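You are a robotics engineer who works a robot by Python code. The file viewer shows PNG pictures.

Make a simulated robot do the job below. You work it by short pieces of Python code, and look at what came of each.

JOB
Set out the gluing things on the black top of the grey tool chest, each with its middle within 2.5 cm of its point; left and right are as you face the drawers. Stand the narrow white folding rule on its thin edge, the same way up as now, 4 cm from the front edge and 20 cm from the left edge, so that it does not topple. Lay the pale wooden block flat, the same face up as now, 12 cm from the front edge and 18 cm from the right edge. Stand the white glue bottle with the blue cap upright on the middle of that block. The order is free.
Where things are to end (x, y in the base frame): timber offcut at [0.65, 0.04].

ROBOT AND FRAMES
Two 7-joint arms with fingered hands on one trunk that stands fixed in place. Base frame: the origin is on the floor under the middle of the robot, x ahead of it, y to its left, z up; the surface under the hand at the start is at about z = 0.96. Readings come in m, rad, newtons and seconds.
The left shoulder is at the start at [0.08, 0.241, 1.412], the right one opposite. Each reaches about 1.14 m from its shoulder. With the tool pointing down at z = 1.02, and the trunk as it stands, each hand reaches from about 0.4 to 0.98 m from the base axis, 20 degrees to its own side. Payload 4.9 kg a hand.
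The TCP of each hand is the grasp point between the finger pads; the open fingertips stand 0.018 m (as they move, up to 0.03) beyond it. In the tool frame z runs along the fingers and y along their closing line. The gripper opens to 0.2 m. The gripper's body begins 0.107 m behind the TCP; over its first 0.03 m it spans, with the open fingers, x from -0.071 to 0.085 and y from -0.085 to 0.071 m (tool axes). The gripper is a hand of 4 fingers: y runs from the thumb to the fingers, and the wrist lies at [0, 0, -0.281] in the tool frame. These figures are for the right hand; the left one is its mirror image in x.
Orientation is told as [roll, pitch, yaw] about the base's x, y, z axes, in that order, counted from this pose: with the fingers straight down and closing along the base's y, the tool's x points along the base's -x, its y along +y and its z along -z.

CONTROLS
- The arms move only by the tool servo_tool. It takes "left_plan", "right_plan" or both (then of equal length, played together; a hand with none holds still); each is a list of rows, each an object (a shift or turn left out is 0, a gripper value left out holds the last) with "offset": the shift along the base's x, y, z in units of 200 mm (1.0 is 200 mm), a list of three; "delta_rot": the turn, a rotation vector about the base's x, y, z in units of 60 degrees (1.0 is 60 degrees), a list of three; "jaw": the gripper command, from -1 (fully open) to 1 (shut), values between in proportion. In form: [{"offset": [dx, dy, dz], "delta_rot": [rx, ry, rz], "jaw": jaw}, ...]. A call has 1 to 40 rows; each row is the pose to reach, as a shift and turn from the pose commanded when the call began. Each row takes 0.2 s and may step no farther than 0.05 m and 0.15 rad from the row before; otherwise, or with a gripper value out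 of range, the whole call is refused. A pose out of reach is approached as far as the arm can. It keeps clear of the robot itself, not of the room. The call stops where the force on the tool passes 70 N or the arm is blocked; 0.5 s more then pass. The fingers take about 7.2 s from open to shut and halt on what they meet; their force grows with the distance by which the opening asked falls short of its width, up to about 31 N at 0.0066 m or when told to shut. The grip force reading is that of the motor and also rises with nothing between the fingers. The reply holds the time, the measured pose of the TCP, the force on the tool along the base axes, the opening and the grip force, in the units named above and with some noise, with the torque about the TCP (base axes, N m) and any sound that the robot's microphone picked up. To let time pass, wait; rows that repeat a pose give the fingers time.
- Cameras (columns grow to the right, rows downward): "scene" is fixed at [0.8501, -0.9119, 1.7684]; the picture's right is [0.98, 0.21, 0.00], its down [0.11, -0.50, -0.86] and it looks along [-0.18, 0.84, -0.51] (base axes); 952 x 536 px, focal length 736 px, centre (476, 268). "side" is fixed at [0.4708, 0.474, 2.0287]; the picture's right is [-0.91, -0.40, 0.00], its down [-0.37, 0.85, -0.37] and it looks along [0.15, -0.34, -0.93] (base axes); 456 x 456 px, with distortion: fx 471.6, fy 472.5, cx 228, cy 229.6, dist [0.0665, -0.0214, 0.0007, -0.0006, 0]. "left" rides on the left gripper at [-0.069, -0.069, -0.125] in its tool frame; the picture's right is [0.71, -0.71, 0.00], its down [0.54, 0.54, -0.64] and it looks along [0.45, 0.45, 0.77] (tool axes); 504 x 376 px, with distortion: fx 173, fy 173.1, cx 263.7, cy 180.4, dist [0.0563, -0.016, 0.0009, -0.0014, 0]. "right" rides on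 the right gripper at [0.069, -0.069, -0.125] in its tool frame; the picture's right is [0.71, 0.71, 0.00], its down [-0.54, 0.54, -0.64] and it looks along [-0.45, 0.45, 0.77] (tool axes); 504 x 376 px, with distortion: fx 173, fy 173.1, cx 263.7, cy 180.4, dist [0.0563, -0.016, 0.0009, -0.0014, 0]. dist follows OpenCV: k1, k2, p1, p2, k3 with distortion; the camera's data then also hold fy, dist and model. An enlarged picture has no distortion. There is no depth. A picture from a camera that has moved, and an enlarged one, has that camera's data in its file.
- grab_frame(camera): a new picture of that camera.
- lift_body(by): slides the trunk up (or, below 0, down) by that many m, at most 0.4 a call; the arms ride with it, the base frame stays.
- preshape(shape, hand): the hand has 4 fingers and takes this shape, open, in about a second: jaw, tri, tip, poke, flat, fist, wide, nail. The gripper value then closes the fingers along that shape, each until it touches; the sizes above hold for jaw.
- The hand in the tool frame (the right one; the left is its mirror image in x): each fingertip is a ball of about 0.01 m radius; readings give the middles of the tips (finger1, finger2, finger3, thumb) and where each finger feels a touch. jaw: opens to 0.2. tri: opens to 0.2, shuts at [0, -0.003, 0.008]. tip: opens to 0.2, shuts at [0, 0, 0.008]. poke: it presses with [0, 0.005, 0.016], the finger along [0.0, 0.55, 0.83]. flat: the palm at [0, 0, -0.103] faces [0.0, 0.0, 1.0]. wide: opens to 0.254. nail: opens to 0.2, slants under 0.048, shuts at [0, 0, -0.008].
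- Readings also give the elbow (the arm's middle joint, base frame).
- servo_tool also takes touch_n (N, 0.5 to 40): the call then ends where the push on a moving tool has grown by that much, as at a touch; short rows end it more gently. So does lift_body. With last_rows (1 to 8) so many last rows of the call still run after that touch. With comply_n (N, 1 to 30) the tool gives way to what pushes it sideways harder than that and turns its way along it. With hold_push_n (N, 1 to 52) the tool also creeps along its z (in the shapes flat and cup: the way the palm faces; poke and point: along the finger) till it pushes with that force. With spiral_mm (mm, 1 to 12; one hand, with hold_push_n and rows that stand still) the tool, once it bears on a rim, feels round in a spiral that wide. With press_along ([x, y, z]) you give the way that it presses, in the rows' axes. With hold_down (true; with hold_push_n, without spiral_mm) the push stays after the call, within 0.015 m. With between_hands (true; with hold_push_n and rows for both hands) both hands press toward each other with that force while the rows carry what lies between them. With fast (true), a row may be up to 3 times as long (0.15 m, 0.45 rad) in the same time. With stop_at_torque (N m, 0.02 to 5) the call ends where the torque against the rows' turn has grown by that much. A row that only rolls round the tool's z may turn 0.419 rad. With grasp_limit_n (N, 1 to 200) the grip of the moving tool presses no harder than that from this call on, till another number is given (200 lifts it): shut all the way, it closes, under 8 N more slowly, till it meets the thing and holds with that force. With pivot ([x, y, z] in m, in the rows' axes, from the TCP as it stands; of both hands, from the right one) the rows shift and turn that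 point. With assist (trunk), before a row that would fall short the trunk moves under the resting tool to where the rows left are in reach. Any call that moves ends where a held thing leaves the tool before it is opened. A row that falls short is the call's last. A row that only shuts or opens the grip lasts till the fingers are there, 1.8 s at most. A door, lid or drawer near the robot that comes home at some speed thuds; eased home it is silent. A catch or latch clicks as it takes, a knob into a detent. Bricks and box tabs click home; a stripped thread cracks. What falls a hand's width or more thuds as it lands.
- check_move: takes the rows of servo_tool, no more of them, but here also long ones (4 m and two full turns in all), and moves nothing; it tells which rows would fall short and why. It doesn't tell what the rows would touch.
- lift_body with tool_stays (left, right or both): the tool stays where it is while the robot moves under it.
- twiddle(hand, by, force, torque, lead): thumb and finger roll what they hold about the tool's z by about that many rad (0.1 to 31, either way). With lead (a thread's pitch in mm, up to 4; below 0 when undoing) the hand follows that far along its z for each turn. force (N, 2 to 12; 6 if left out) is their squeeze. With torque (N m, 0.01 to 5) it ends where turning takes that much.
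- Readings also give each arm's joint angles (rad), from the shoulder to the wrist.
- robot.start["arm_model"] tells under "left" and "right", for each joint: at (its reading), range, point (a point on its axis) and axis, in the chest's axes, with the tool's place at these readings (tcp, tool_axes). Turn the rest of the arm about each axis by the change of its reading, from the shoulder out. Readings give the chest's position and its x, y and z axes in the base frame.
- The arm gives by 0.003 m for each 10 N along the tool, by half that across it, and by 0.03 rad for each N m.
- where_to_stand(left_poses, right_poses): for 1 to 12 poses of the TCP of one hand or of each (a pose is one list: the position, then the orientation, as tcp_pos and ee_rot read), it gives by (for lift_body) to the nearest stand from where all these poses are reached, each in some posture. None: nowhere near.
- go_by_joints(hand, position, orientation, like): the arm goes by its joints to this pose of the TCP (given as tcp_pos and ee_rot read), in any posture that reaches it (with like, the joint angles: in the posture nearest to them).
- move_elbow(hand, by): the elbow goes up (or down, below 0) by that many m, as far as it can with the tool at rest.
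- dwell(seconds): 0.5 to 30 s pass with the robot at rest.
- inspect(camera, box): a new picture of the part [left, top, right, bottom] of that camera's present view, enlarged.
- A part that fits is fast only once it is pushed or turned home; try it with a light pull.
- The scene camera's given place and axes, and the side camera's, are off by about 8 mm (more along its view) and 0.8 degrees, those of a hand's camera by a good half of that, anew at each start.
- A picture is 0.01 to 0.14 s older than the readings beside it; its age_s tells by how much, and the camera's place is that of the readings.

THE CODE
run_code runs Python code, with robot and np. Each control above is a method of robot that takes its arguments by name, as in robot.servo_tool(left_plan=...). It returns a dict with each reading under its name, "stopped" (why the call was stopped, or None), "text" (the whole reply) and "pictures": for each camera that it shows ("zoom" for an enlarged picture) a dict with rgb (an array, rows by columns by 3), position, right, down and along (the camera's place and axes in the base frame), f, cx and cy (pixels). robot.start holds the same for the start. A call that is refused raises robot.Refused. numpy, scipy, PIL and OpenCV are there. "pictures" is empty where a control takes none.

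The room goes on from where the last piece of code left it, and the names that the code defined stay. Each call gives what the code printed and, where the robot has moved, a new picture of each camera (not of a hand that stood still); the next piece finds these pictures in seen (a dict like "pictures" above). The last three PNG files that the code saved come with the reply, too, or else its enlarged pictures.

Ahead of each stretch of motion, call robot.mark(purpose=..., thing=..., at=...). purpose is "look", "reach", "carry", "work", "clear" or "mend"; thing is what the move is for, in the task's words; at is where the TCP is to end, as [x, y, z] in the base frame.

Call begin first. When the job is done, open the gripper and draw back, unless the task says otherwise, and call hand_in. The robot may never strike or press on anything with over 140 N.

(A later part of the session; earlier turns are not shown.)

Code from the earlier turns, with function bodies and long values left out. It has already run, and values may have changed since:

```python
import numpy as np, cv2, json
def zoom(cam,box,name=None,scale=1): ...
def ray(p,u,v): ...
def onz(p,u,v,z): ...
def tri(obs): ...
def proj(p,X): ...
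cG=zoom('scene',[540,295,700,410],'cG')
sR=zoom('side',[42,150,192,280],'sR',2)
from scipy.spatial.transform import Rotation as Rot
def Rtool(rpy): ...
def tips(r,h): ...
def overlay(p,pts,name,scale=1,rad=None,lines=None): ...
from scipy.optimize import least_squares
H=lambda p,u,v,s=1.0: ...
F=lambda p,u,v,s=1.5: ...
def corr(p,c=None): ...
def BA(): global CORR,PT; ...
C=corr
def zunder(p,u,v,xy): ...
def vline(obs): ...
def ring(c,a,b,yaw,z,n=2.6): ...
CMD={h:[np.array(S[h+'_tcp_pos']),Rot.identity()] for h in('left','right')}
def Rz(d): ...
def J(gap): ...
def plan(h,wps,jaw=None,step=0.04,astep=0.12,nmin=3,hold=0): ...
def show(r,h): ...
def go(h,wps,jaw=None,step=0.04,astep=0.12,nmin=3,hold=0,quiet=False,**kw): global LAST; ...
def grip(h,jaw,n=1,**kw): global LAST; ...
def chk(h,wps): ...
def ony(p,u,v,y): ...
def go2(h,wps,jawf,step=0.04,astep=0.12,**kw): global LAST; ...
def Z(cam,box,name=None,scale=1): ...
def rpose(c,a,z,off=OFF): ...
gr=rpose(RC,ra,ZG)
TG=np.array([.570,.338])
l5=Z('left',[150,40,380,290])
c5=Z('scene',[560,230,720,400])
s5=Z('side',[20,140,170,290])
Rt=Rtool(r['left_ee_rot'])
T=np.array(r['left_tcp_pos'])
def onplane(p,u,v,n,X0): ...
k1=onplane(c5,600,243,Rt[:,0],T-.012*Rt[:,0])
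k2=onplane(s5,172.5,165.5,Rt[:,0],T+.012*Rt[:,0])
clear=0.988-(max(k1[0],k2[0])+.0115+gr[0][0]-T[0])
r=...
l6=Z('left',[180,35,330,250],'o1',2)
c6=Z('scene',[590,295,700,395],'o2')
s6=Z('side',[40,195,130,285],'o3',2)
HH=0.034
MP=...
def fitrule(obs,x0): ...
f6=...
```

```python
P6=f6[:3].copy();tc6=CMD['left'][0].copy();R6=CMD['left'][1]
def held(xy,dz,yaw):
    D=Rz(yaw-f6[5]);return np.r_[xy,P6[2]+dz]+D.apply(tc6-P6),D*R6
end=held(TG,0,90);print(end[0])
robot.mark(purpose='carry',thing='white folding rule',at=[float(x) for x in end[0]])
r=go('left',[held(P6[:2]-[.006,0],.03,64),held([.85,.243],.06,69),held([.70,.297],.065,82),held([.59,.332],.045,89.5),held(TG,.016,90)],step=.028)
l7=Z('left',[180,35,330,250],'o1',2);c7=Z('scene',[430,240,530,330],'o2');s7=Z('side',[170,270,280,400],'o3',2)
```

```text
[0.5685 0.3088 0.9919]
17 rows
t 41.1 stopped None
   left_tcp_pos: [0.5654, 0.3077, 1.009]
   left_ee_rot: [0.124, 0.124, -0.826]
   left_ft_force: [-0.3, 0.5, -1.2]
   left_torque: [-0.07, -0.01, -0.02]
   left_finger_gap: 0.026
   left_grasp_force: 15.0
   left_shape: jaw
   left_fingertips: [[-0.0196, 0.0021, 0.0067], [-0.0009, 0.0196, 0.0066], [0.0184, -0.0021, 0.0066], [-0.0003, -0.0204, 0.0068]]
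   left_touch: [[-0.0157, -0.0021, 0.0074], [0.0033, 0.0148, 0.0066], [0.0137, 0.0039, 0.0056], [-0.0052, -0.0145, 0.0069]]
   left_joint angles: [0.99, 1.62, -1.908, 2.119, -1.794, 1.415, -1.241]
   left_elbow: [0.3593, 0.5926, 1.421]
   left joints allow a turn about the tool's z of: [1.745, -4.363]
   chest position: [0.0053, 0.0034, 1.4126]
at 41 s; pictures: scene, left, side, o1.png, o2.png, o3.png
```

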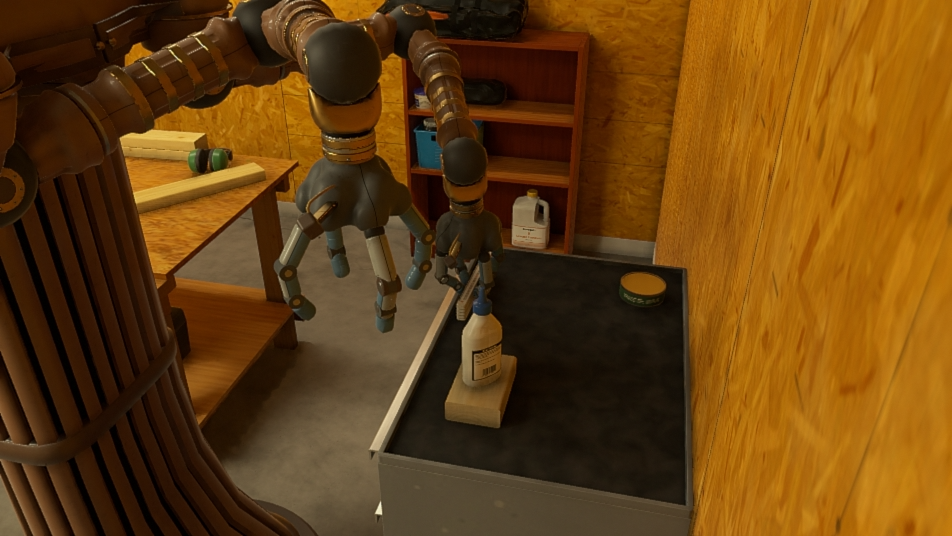

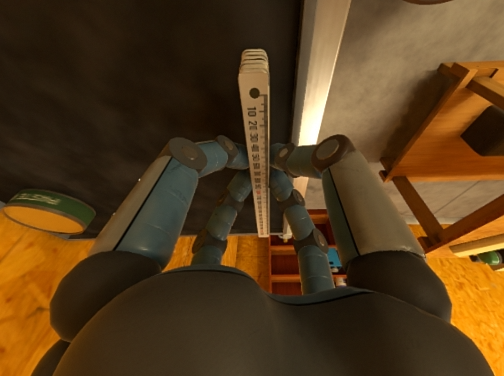

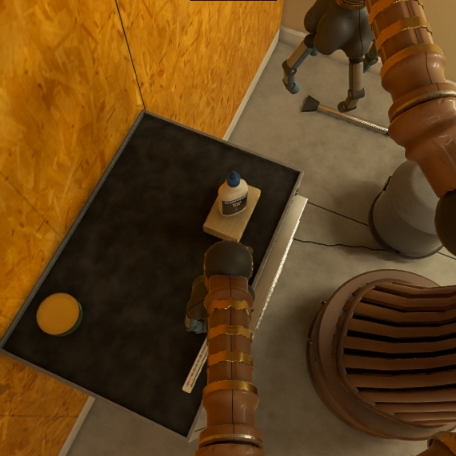

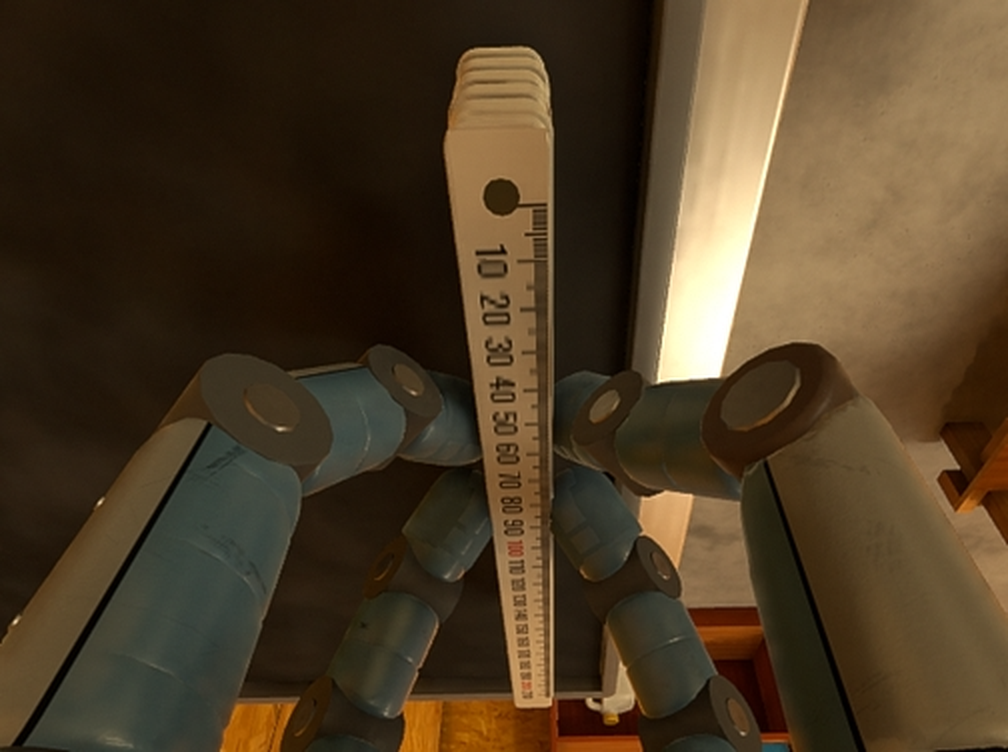

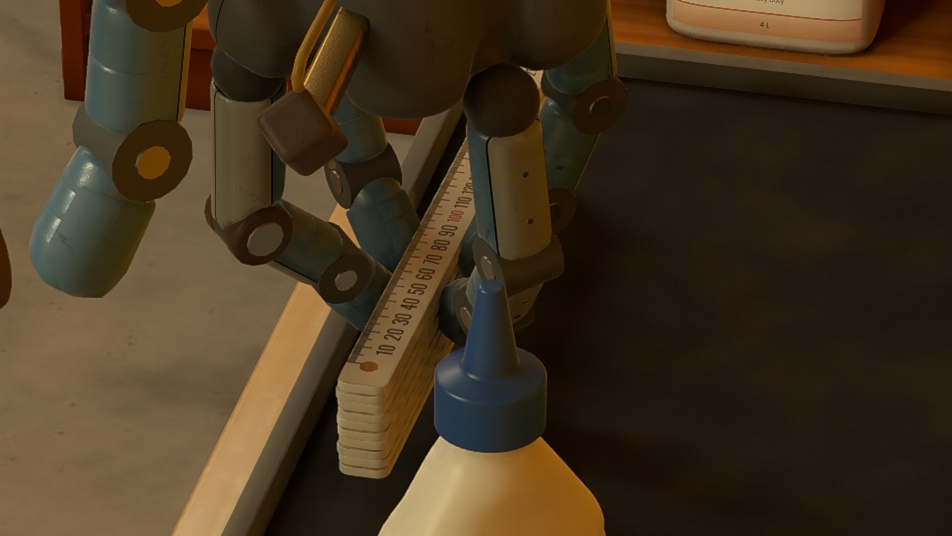

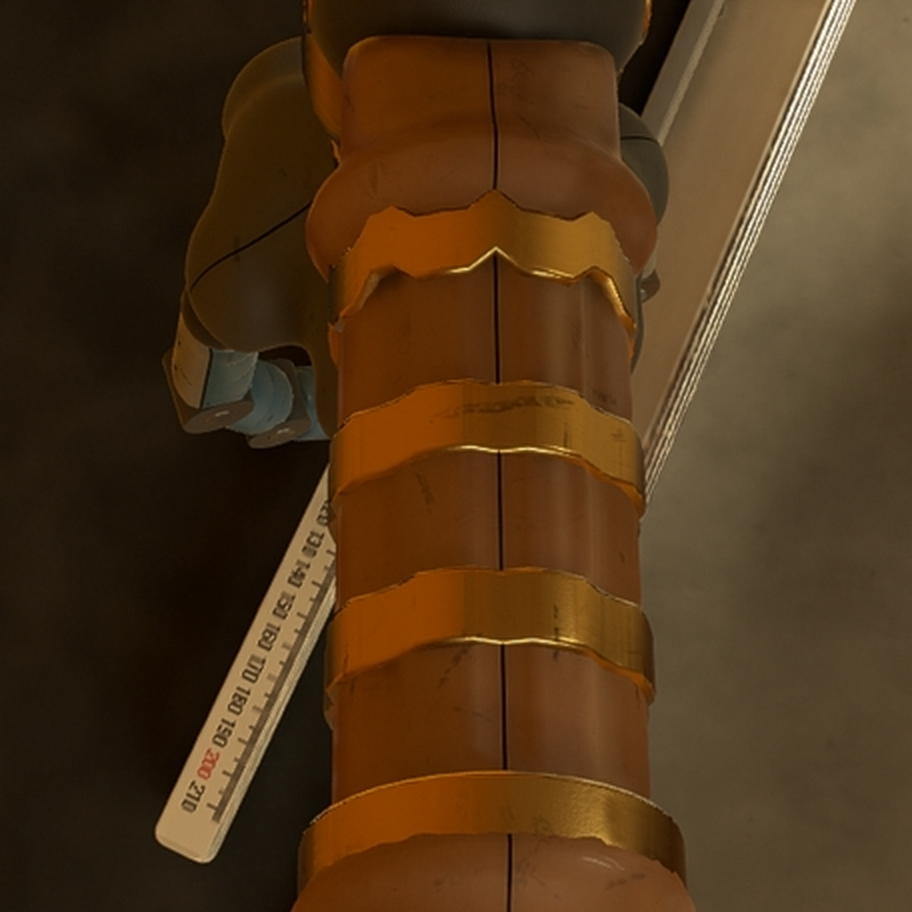

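```python
f7=fitrule([('nt',H(l7,499,127,.7)),('nb',H(l7,502,46,.7)),('rivet',H(l7,501,197,.7)),('r100',H(l7,515,548,.7)),('r200',H(l7,527,686,.7)),('ft',H(l7,533,708,.7)),
('rivet',F(c7,368,366,3)),('nb',F(c7,363,478,3)),('r100',F(c7,455,216,3)),('r200',H(s7,209,764,2)),('ftR',H(s7,152,839,2)),('ftL',H(s7,207,864,2))],[.57,.338,1.01,0,0,90])
```

```text
pos [0.5683 0.3382 1.0108] roll pitch yaw [-0.7  1.6 88.6] res [-0.9 -4.  -0.1  0.4  1.1  2.8  0.2  2.  -0.8 -0.5  0.  -0.9  0.7  0.3
 -0.6 -0.3  0.5  0.5 -0.4  2.5  0.   1.6 -1.2  1.6]
at 41 s; pictures: none, as the robot has not moved
```

```python
D=Rot.from_euler('xyz',[-.1,.3,90],degrees=True)*Rot.from_euler('xyz',f7[3:],degrees=True).inv()
T=np.array(r['left_tcp_pos']);Tn=np.array([.5695,.338,.9925])+D.apply(T-f7[:3])
robot.mark(purpose='carry',thing='white folding rule',at=[float(x) for x in Tn])
print(Tn)
r=go('left',[(CMD['left'][0]+(Tn-T)*.6,D*CMD['left'][1]),(CMD['left'][0]+Tn-T,D*CMD['left'][1])],step=.004,touch_n=3)
l8=Z('left',[180,35,330,250],'o1',2);c8=Z('scene',[430,245,530,335],'o2');s8=Z('side',[170,270,280,400],'o3',2)
```

```text
[0.5673 0.3075 0.99  ]
7 rows
t 43.0 stopped None
   left_tcp_pos: [0.5699, 0.3085, 0.9908]
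   left_ee_rot: [0.133, 0.143, -0.803]
   left_ft_force: [-0.2, 0.1, -0.7]
   left_torque: [-0.03, -0.01, 0.04]
   left_finger_gap: 0.0254
   left_grasp_force: 15.3
   left_shape: jaw
   left_fingertips: [[-0.0197, 0.0028, 0.0071], [-0.0009, 0.0196, 0.0066], [0.0184, -0.0021, 0.0066], [-0.0003, -0.0204, 0.0068]]
   left_touch: [[-0.0157, -0.0023, 0.0077], [0.0033, 0.0142, 0.0068], [0.0144, 0.0023, 0.0063], [-0.0049, -0.0146, 0.0074]]
   left_joint angles: [0.962, 1.6, -1.939, 2.084, -1.813, 1.417, -1.22]
   left_elbow: [0.366, 0.5866, 1.4091]
   left joints allow a turn about the tool's z of: [1.745, -4.363]
   chest position: [0.0053, 0.0034, 1.4126]
at 43 s; pictures: scene, left, side, o1.png, o2.png, o3.png
```

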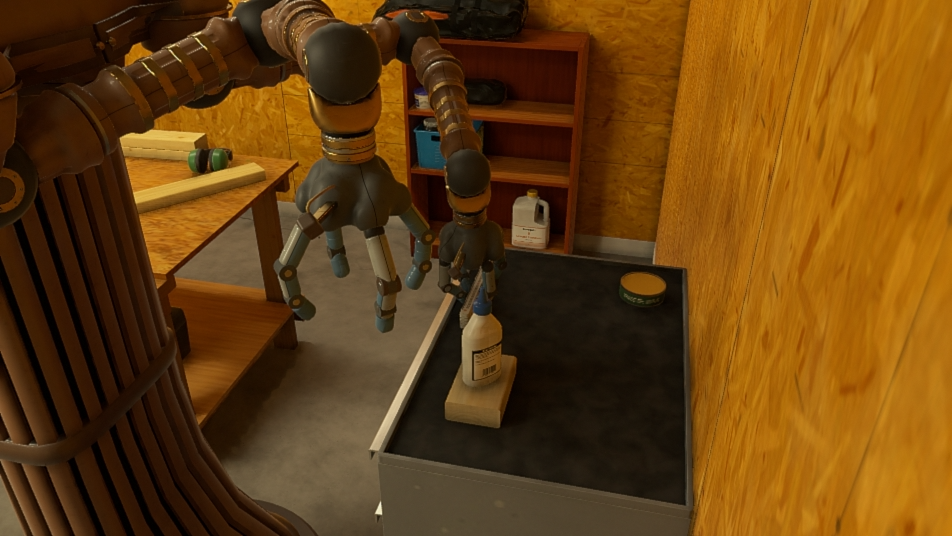

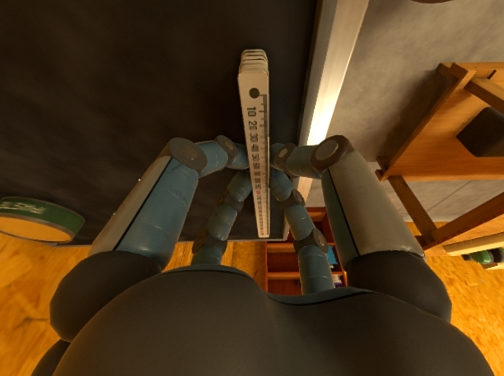

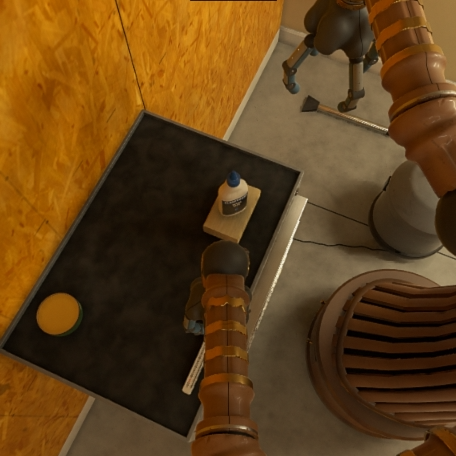

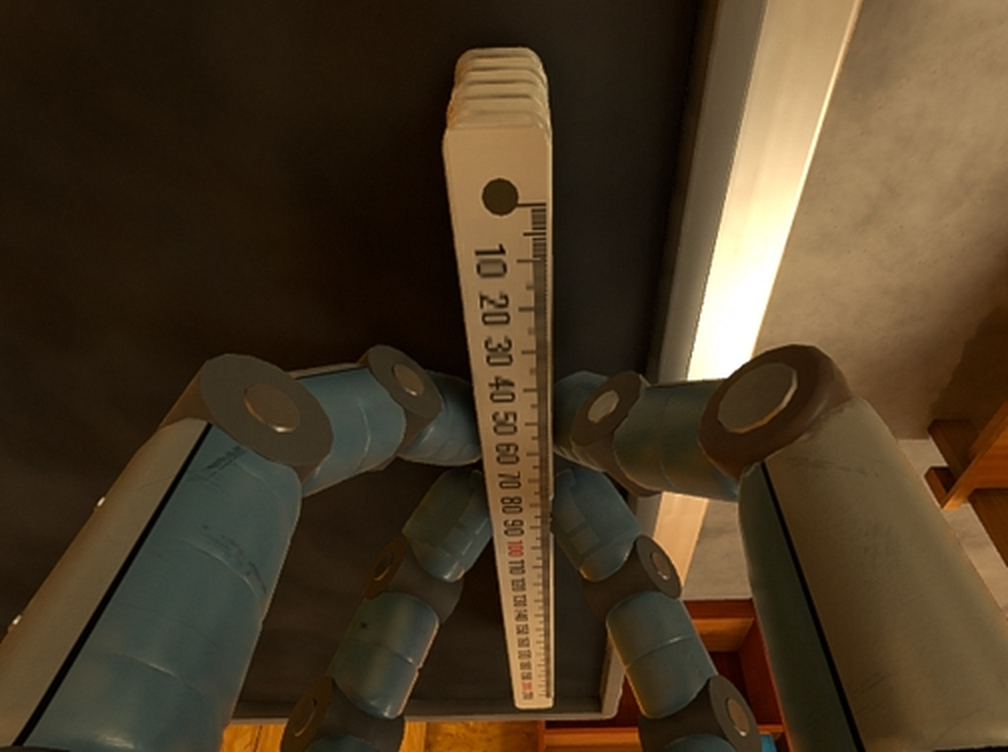

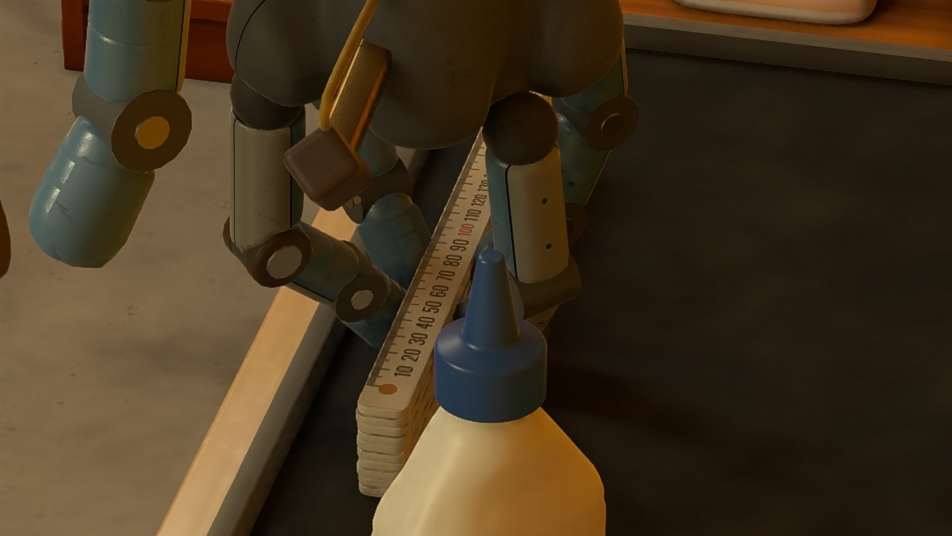

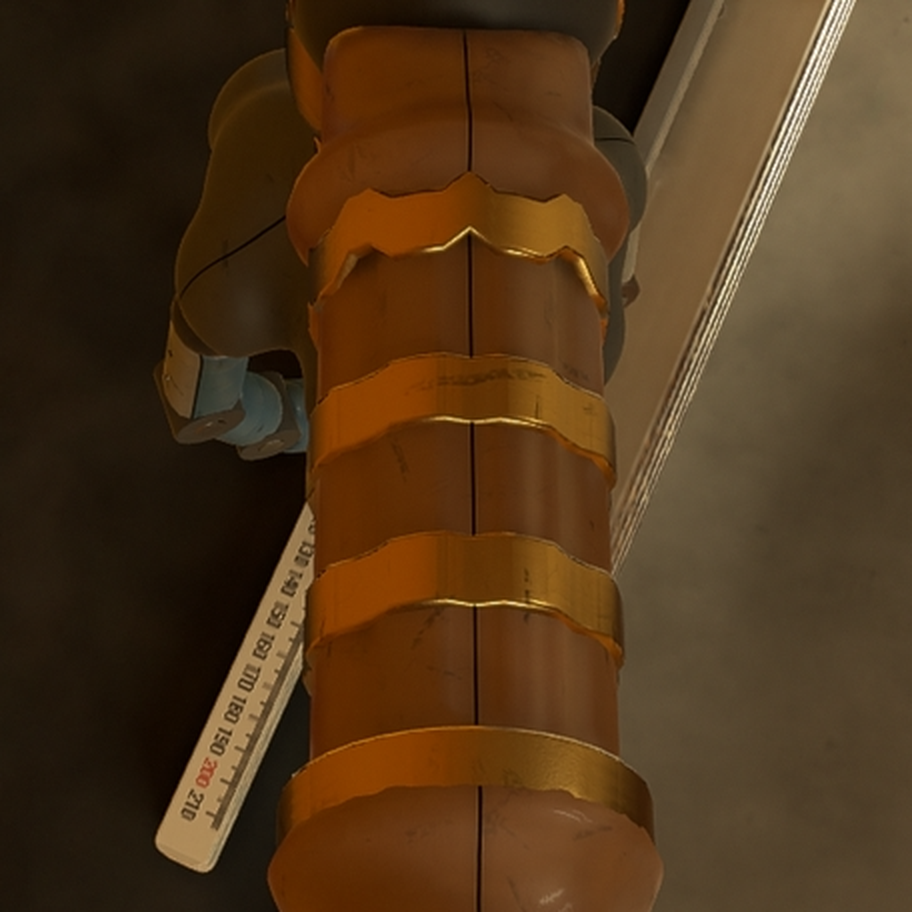

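```python
r=go('left',[(CMD['left'][0]-[0,0,.002],CMD['left'][1])],step=.0012,nmin=2,touch_n=2)
l9=Z('left',[180,35,330,250],'o1',2)
```

```text
2 rows
t 44.0 stopped stopped in row 2 (left hand): the force on the tool changed by as much as was asked; the commanded pose now lies on the row's line, as far along as the tool got
   left_tcp_pos: [0.5701, 0.3072, 0.9893]
   left_ee_rot: [0.132, 0.143, -0.803]
   left_ft_force: [-0.5, 0.1, 1.1]
   left_torque: [-0.04, 0.02, -0.01]
   left_finger_gap: 0.0258
   left_grasp_force: 14.8
   left_shape: jaw
   left_fingertips: [[-0.0197, 0.0028, 0.0071], [-0.0009, 0.0196, 0.0066], [0.0184, -0.0021, 0.0066], [-0.0003, -0.0204, 0.0068]]
   left_touch: [[-0.0159, -0.0018, 0.0069], [0.0019, 0.016, 0.0075], [0.0137, 0.0037, 0.0058], [-0.0041, -0.0154, 0.0072]]
   left_joint angles: [0.962, 1.6, -1.939, 2.084, -1.813, 1.417, -1.22]
   left_elbow: [0.3643, 0.586, 1.4124]
   left joints allow a turn about the tool's z of: [1.745, -4.363]
   chest position: [0.0052, 0.0033, 1.4126]
   stopped in row 2 (left hand): the force on the tool changed by as much as was asked; the commanded pose now lies on the row's line, as far along as the tool got
at 44 s; pictures: scene, side, o1.png
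```

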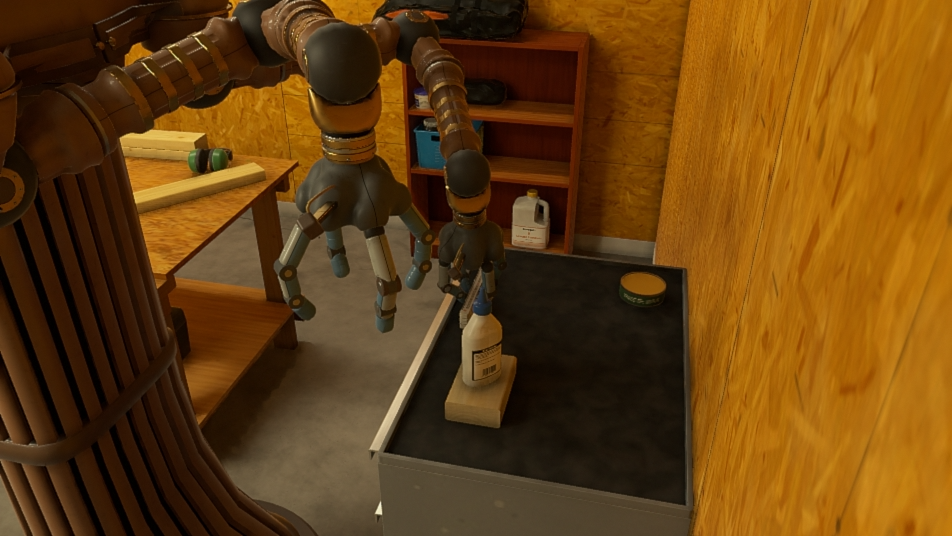

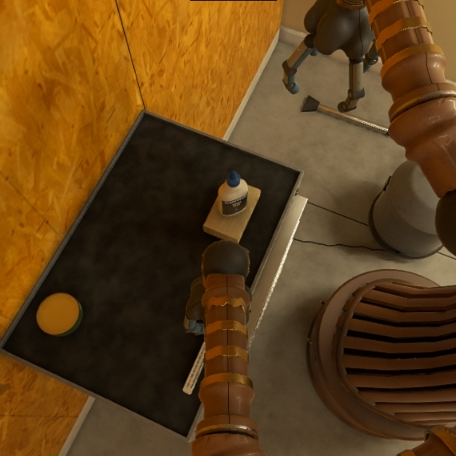

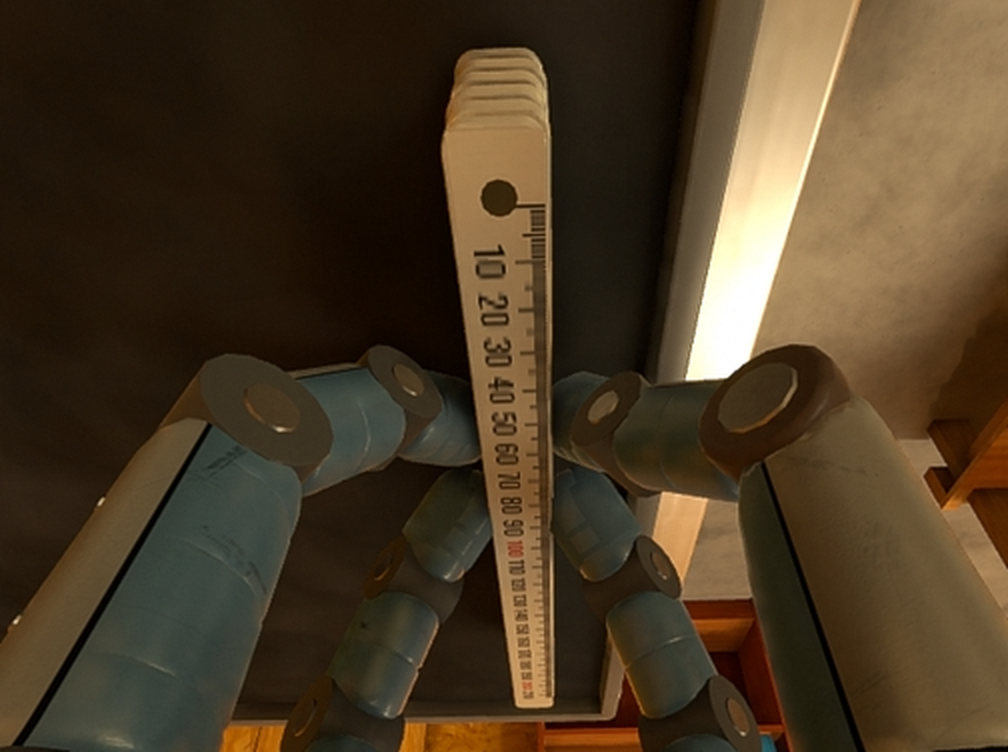

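```python
robot.mark(purpose='clear',thing='white folding rule',at=[0.62,0.50,1.26])
r=grip('left',J(.047),1)
print(tips(r,'left'))
l10=Z('left',[180,35,330,250],'o1',2)
```

```text
t 45.4 stopped None
   left_tcp_pos: [0.5697, 0.307, 0.9894]
   left_ee_rot: [0.133, 0.143, -0.803]
   left_ft_force: [-0.1, 0.5, -0.3]
   left_mean force: [-0.08, 0.17, 0.63]
   left_torque: [0.02, 0.0, 0.0]
   left_finger_gap: 0.0469
   left_grasp_force: 0.1
   left_shape: jaw
   left_fingertips: [[-0.0328, 0.0003, 0.0084], [0.0, 0.0334, 0.0074], [0.034, 0.0005, 0.008], [-0.0002, -0.0332, 0.0076]]
   left_joint angles: [0.962, 1.6, -1.941, 2.086, -1.815, 1.417, -1.216]
   left_elbow: [0.3643, 0.586, 1.4124]
   left joints allow a turn about the tool's z of: [1.745, -4.363]
   chest position: [0.0052, 0.0033, 1.4126]
[[0.5924 0.2855 0.9765]
 [0.5939 0.331  0.9865]
 [0.5467 0.3331 0.9865]
 [0.5457 0.2859 0.9776]]
at 45 s; pictures: scene, left, side, o1.png
```

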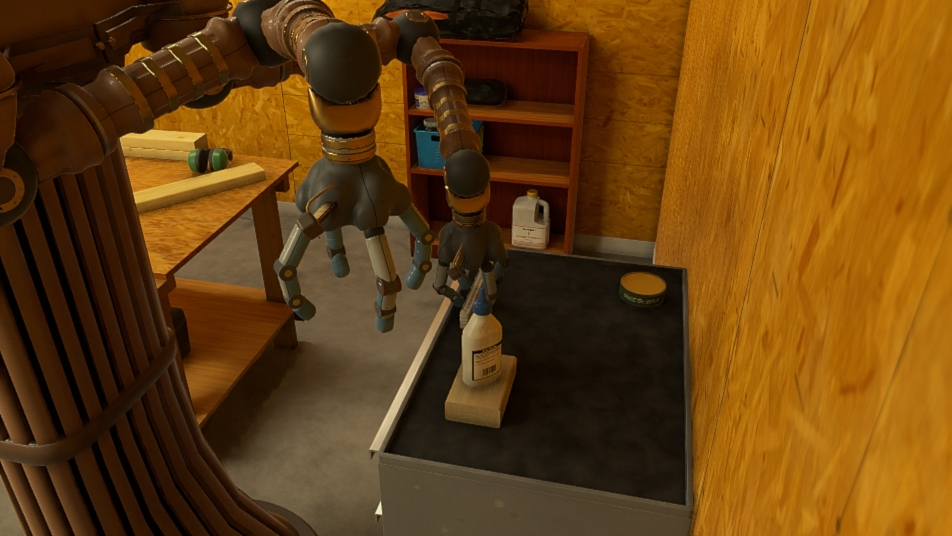

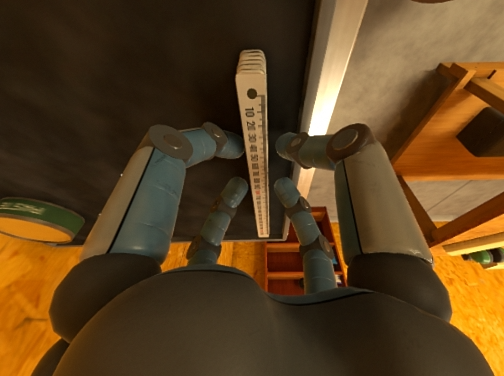

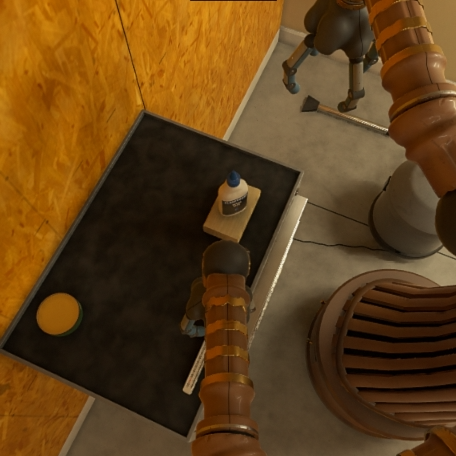

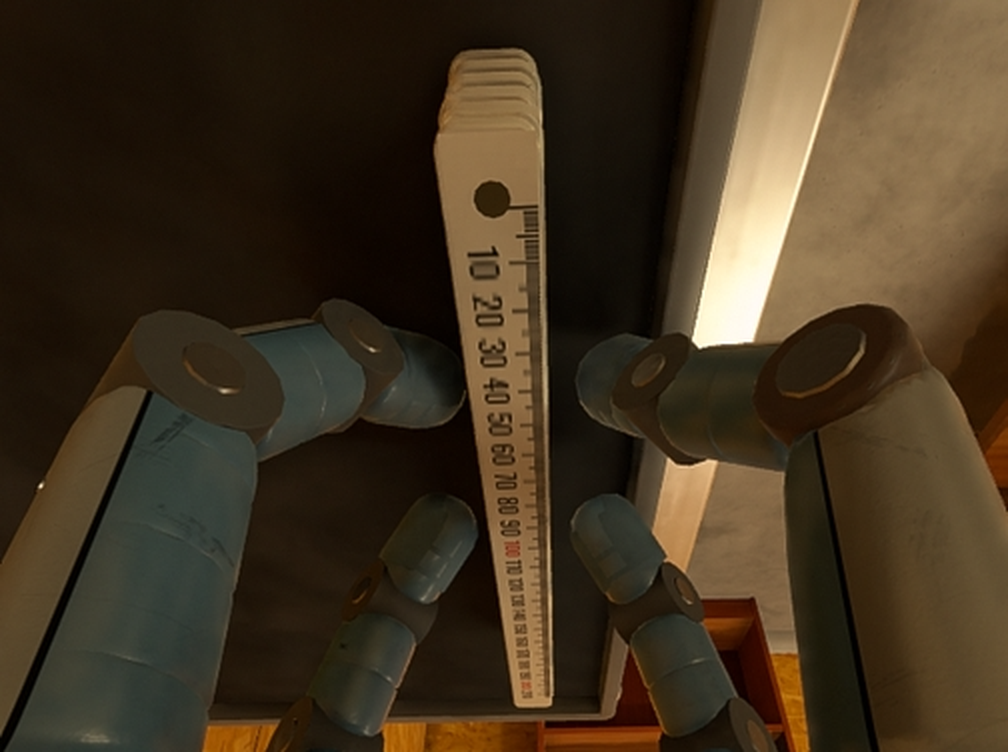

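```python
robot.mark(purpose='clear',thing='white folding rule',at=[0.63,0.50,1.26])
p0,q0=CMD['left']
first=[([.0015,0,.002],.051),([.002,0,.006],.055),([.002,0,.013],.06),([.002,0,.023],.07),([.002,0,.037],.12)]
rows=[{'offset':[x/.2 for x in o],'jaw':J(g)} for o,g in first]
p1=p0+first[-1][0];CMD['left']=[p1,q0]
rest=plan('left',[(p1+[.002,.008,.07],q0),([.63,.50,1.26],Rz(-46))],jaw=J(.12),step=.04)
for row in rest[1:]:
    row['offset']=[float(a+b/.2) for a,b in zip(row['offset'],first[-1][0])];rows.append(row)
print(np.linalg.norm(np.diff([x['offset'] for x in rows],axis=0),axis=1)*.2)
r=robot.servo_tool(left_plan=rows);show(r,'left')
CMD['left']=[np.array([.63,.50,1.26]),Rz(-46)]
c11=Z('scene',[410,240,560,440],'o1',2);s11=Z('side',[160,155,320,445],'o2',2)
```

```text
[0.004  0.007  0.01   0.014  0.0365 0.0365 0.0377 0.0378 0.0378 0.0378
 0.0378 0.0365 0.0268 0.0098]
t 48.9 stopped None
   left_tcp_pos: [0.6299, 0.5003, 1.2608]
   left_ee_rot: [-0.006, 0.001, -0.805]
   left_ft_force: [-0.1, 0.5, -0.4]
   left_torque: [-0.02, 0.02, -0.01]
   left_finger_gap: 0.1185
   left_grasp_force: 0.0
   left_shape: jaw
   left_fingertips: [[-0.069, -0.0001, 0.0091], [0.0, 0.0687, 0.0081], [0.0689, 0.0007, 0.0091], [0.0002, -0.0693, 0.0092]]
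   left_joint angles: [1.292, 1.806, -1.487, 1.747, -1.325, 1.611, -1.904]
   left_elbow: [0.2416, 0.6471, 1.5204]
   left joints allow a turn about the tool's z of: [1.047, -3.491]
   chest position: [0.0063, 0.0038, 1.4117]
at 49 s; pictures: scene, left, side, o1.png, o2.png
```

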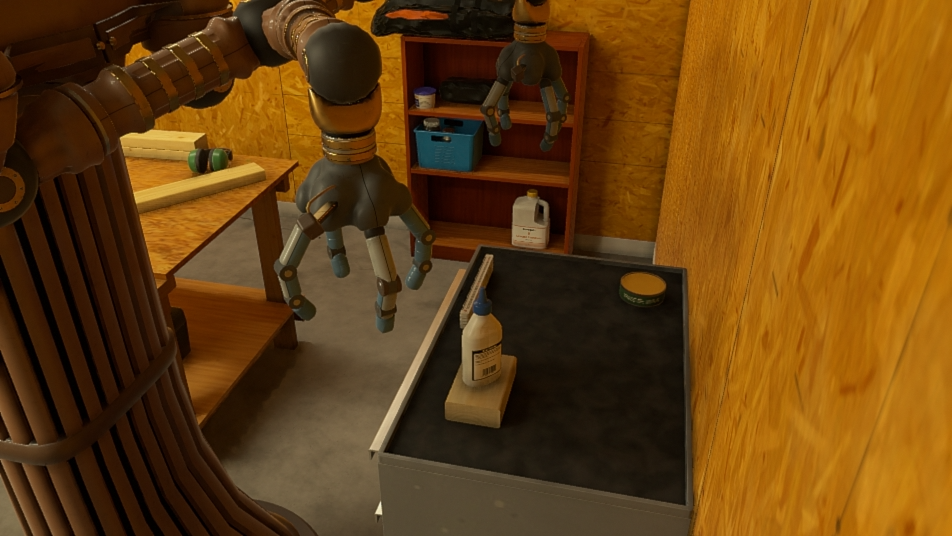

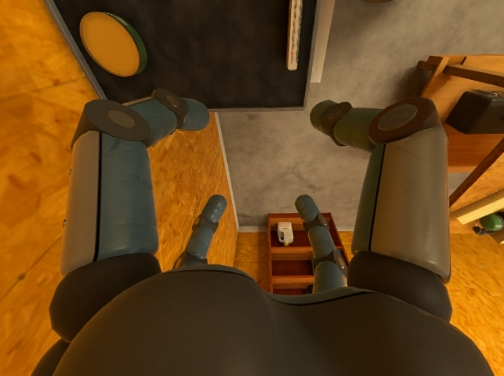

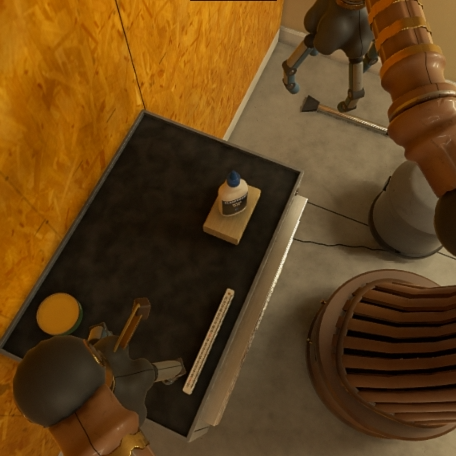

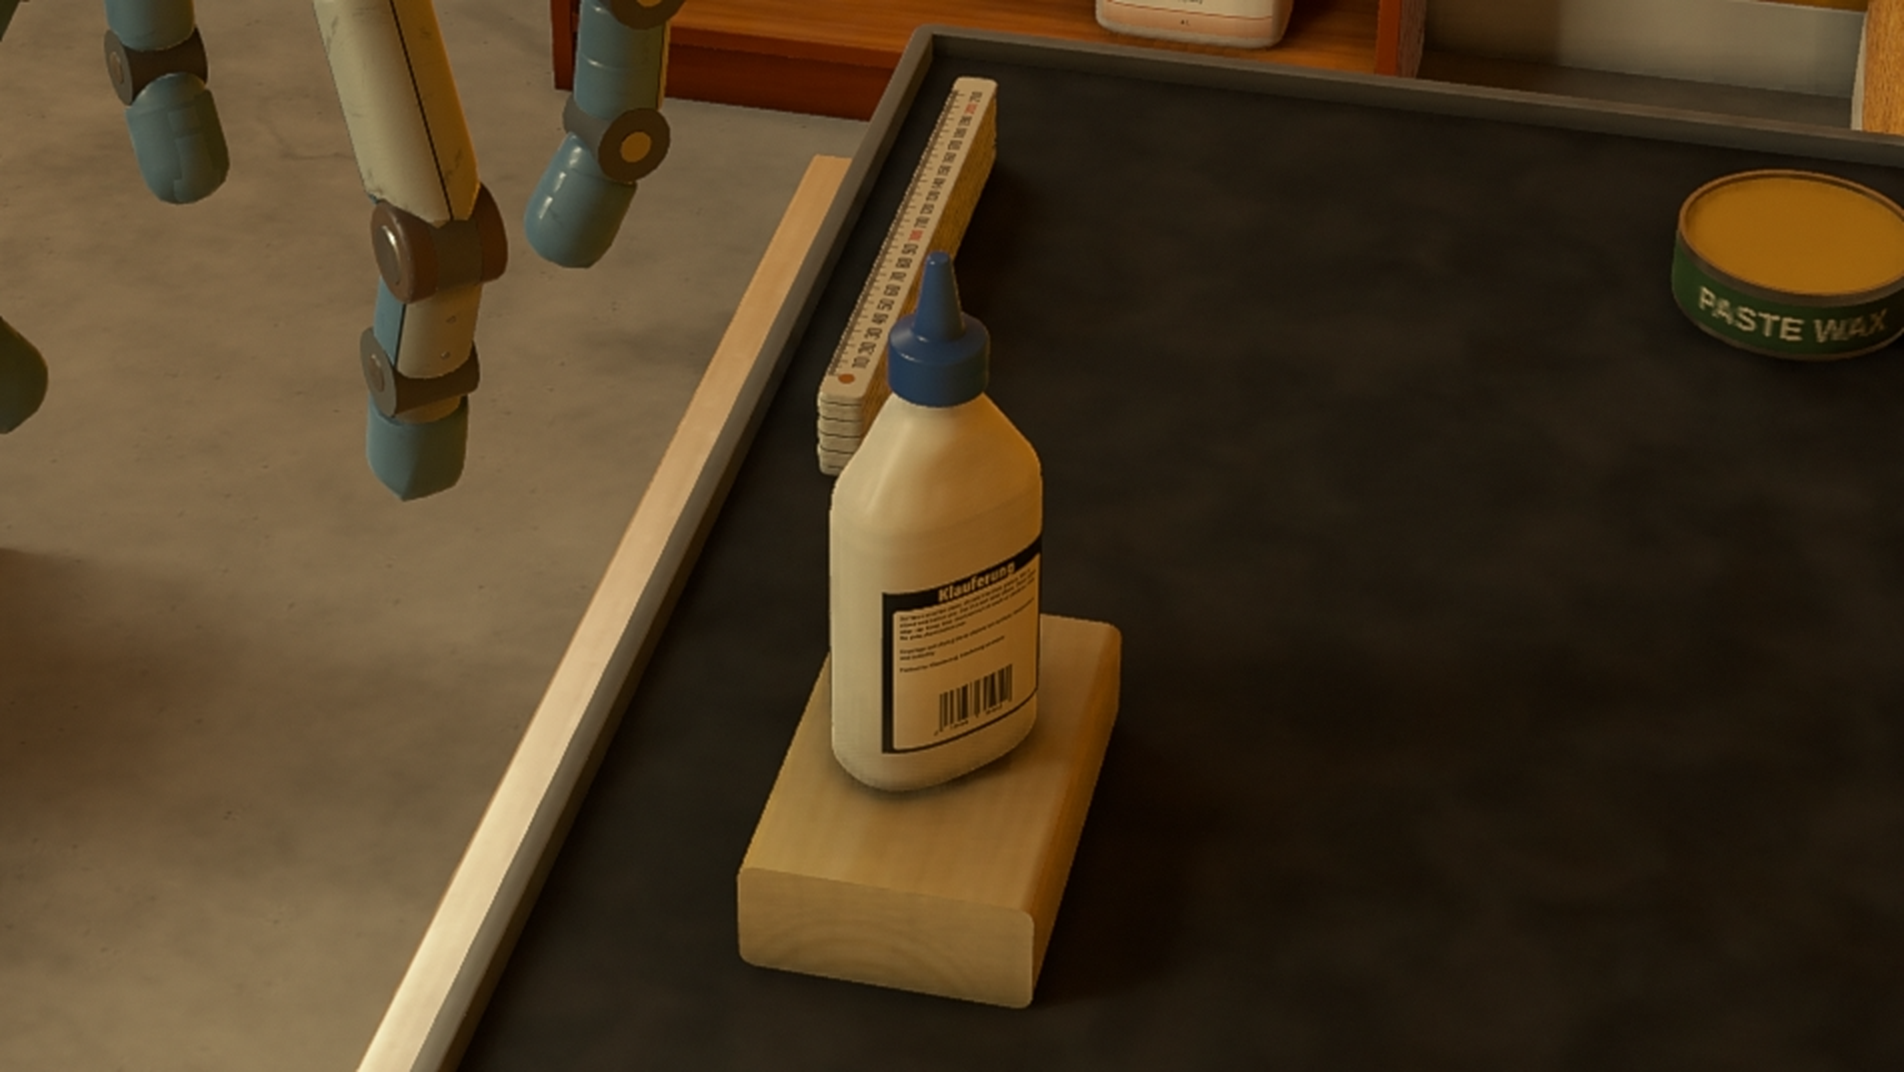

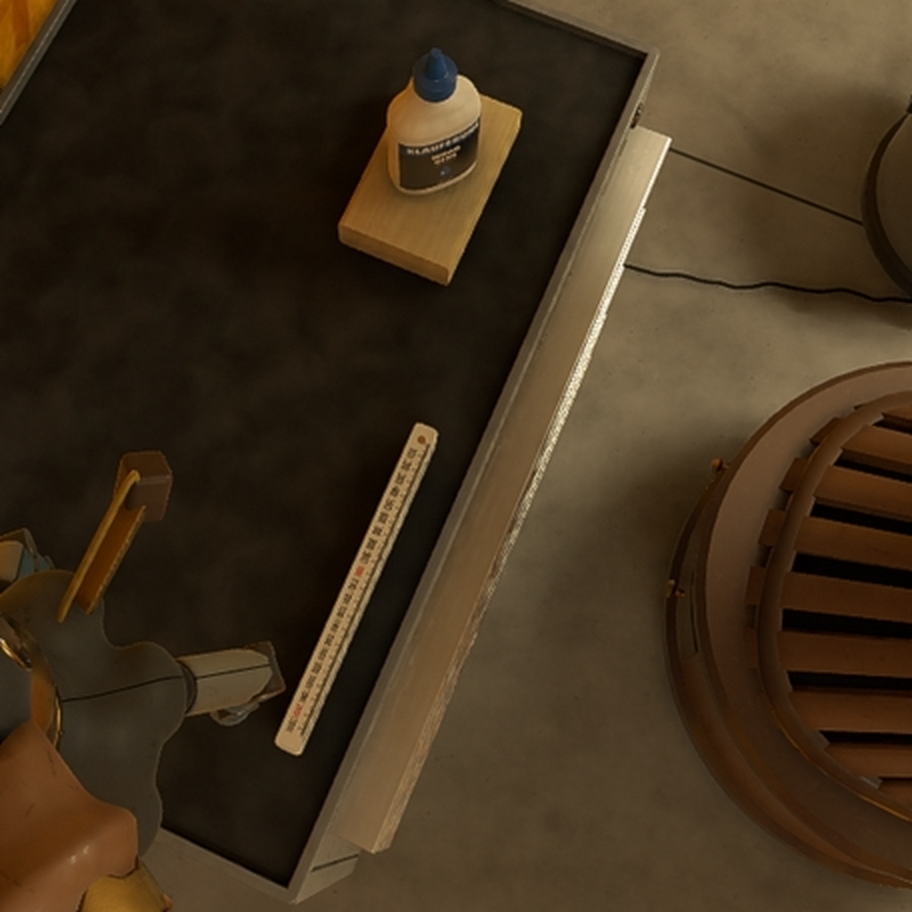

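```python
t2=lambda a,b:tri([(C(c11),a[0]/2,a[1]/2),(C(s11),b[0]/2,b[1]/2)])[0]
n_=t2((840,399),(425,423));f_=t2((977,78),(287,751));m=(n_+f_)/2
bt=t2((937,257),(436,52));bk=(t2((1034,911),(433,73))+t2((739,868),(522,110))+t2((1122,624),(339,225))*2)/4
bk=(t2((739,868),(522,110))+t2((1122,624),(339,225)))/2
print('rule',n_,f_,'from front',m[0]-.528,'from left',.538-m[1])
print('block',bk,'from front',bk[0]-.528,'from right',bk[1]+.140)
print('bottle tip',bt,'off block middle',bt[:2]-bk[:2])
print('tin',onz(C(c11),1795/2,234/2,.9898))
```

```text
rule [0.5738 0.2196 0.9947] [0.5703 0.4552 0.9941] from front 0.044062142293019635 from left 0.20060369592724975
block [0.6483 0.0387 0.9986] from front 0.12025501515559989 from right 0.1786908467898862
bottle tip [0.6469 0.0378 1.1739] off block middle [-0.0013 -0.0009]
tin [0.8942 0.4187 0.9898]
at 49 s; pictures: none, as the robot has not moved
```

Request:
hand_in()

```text
Handed in.
```

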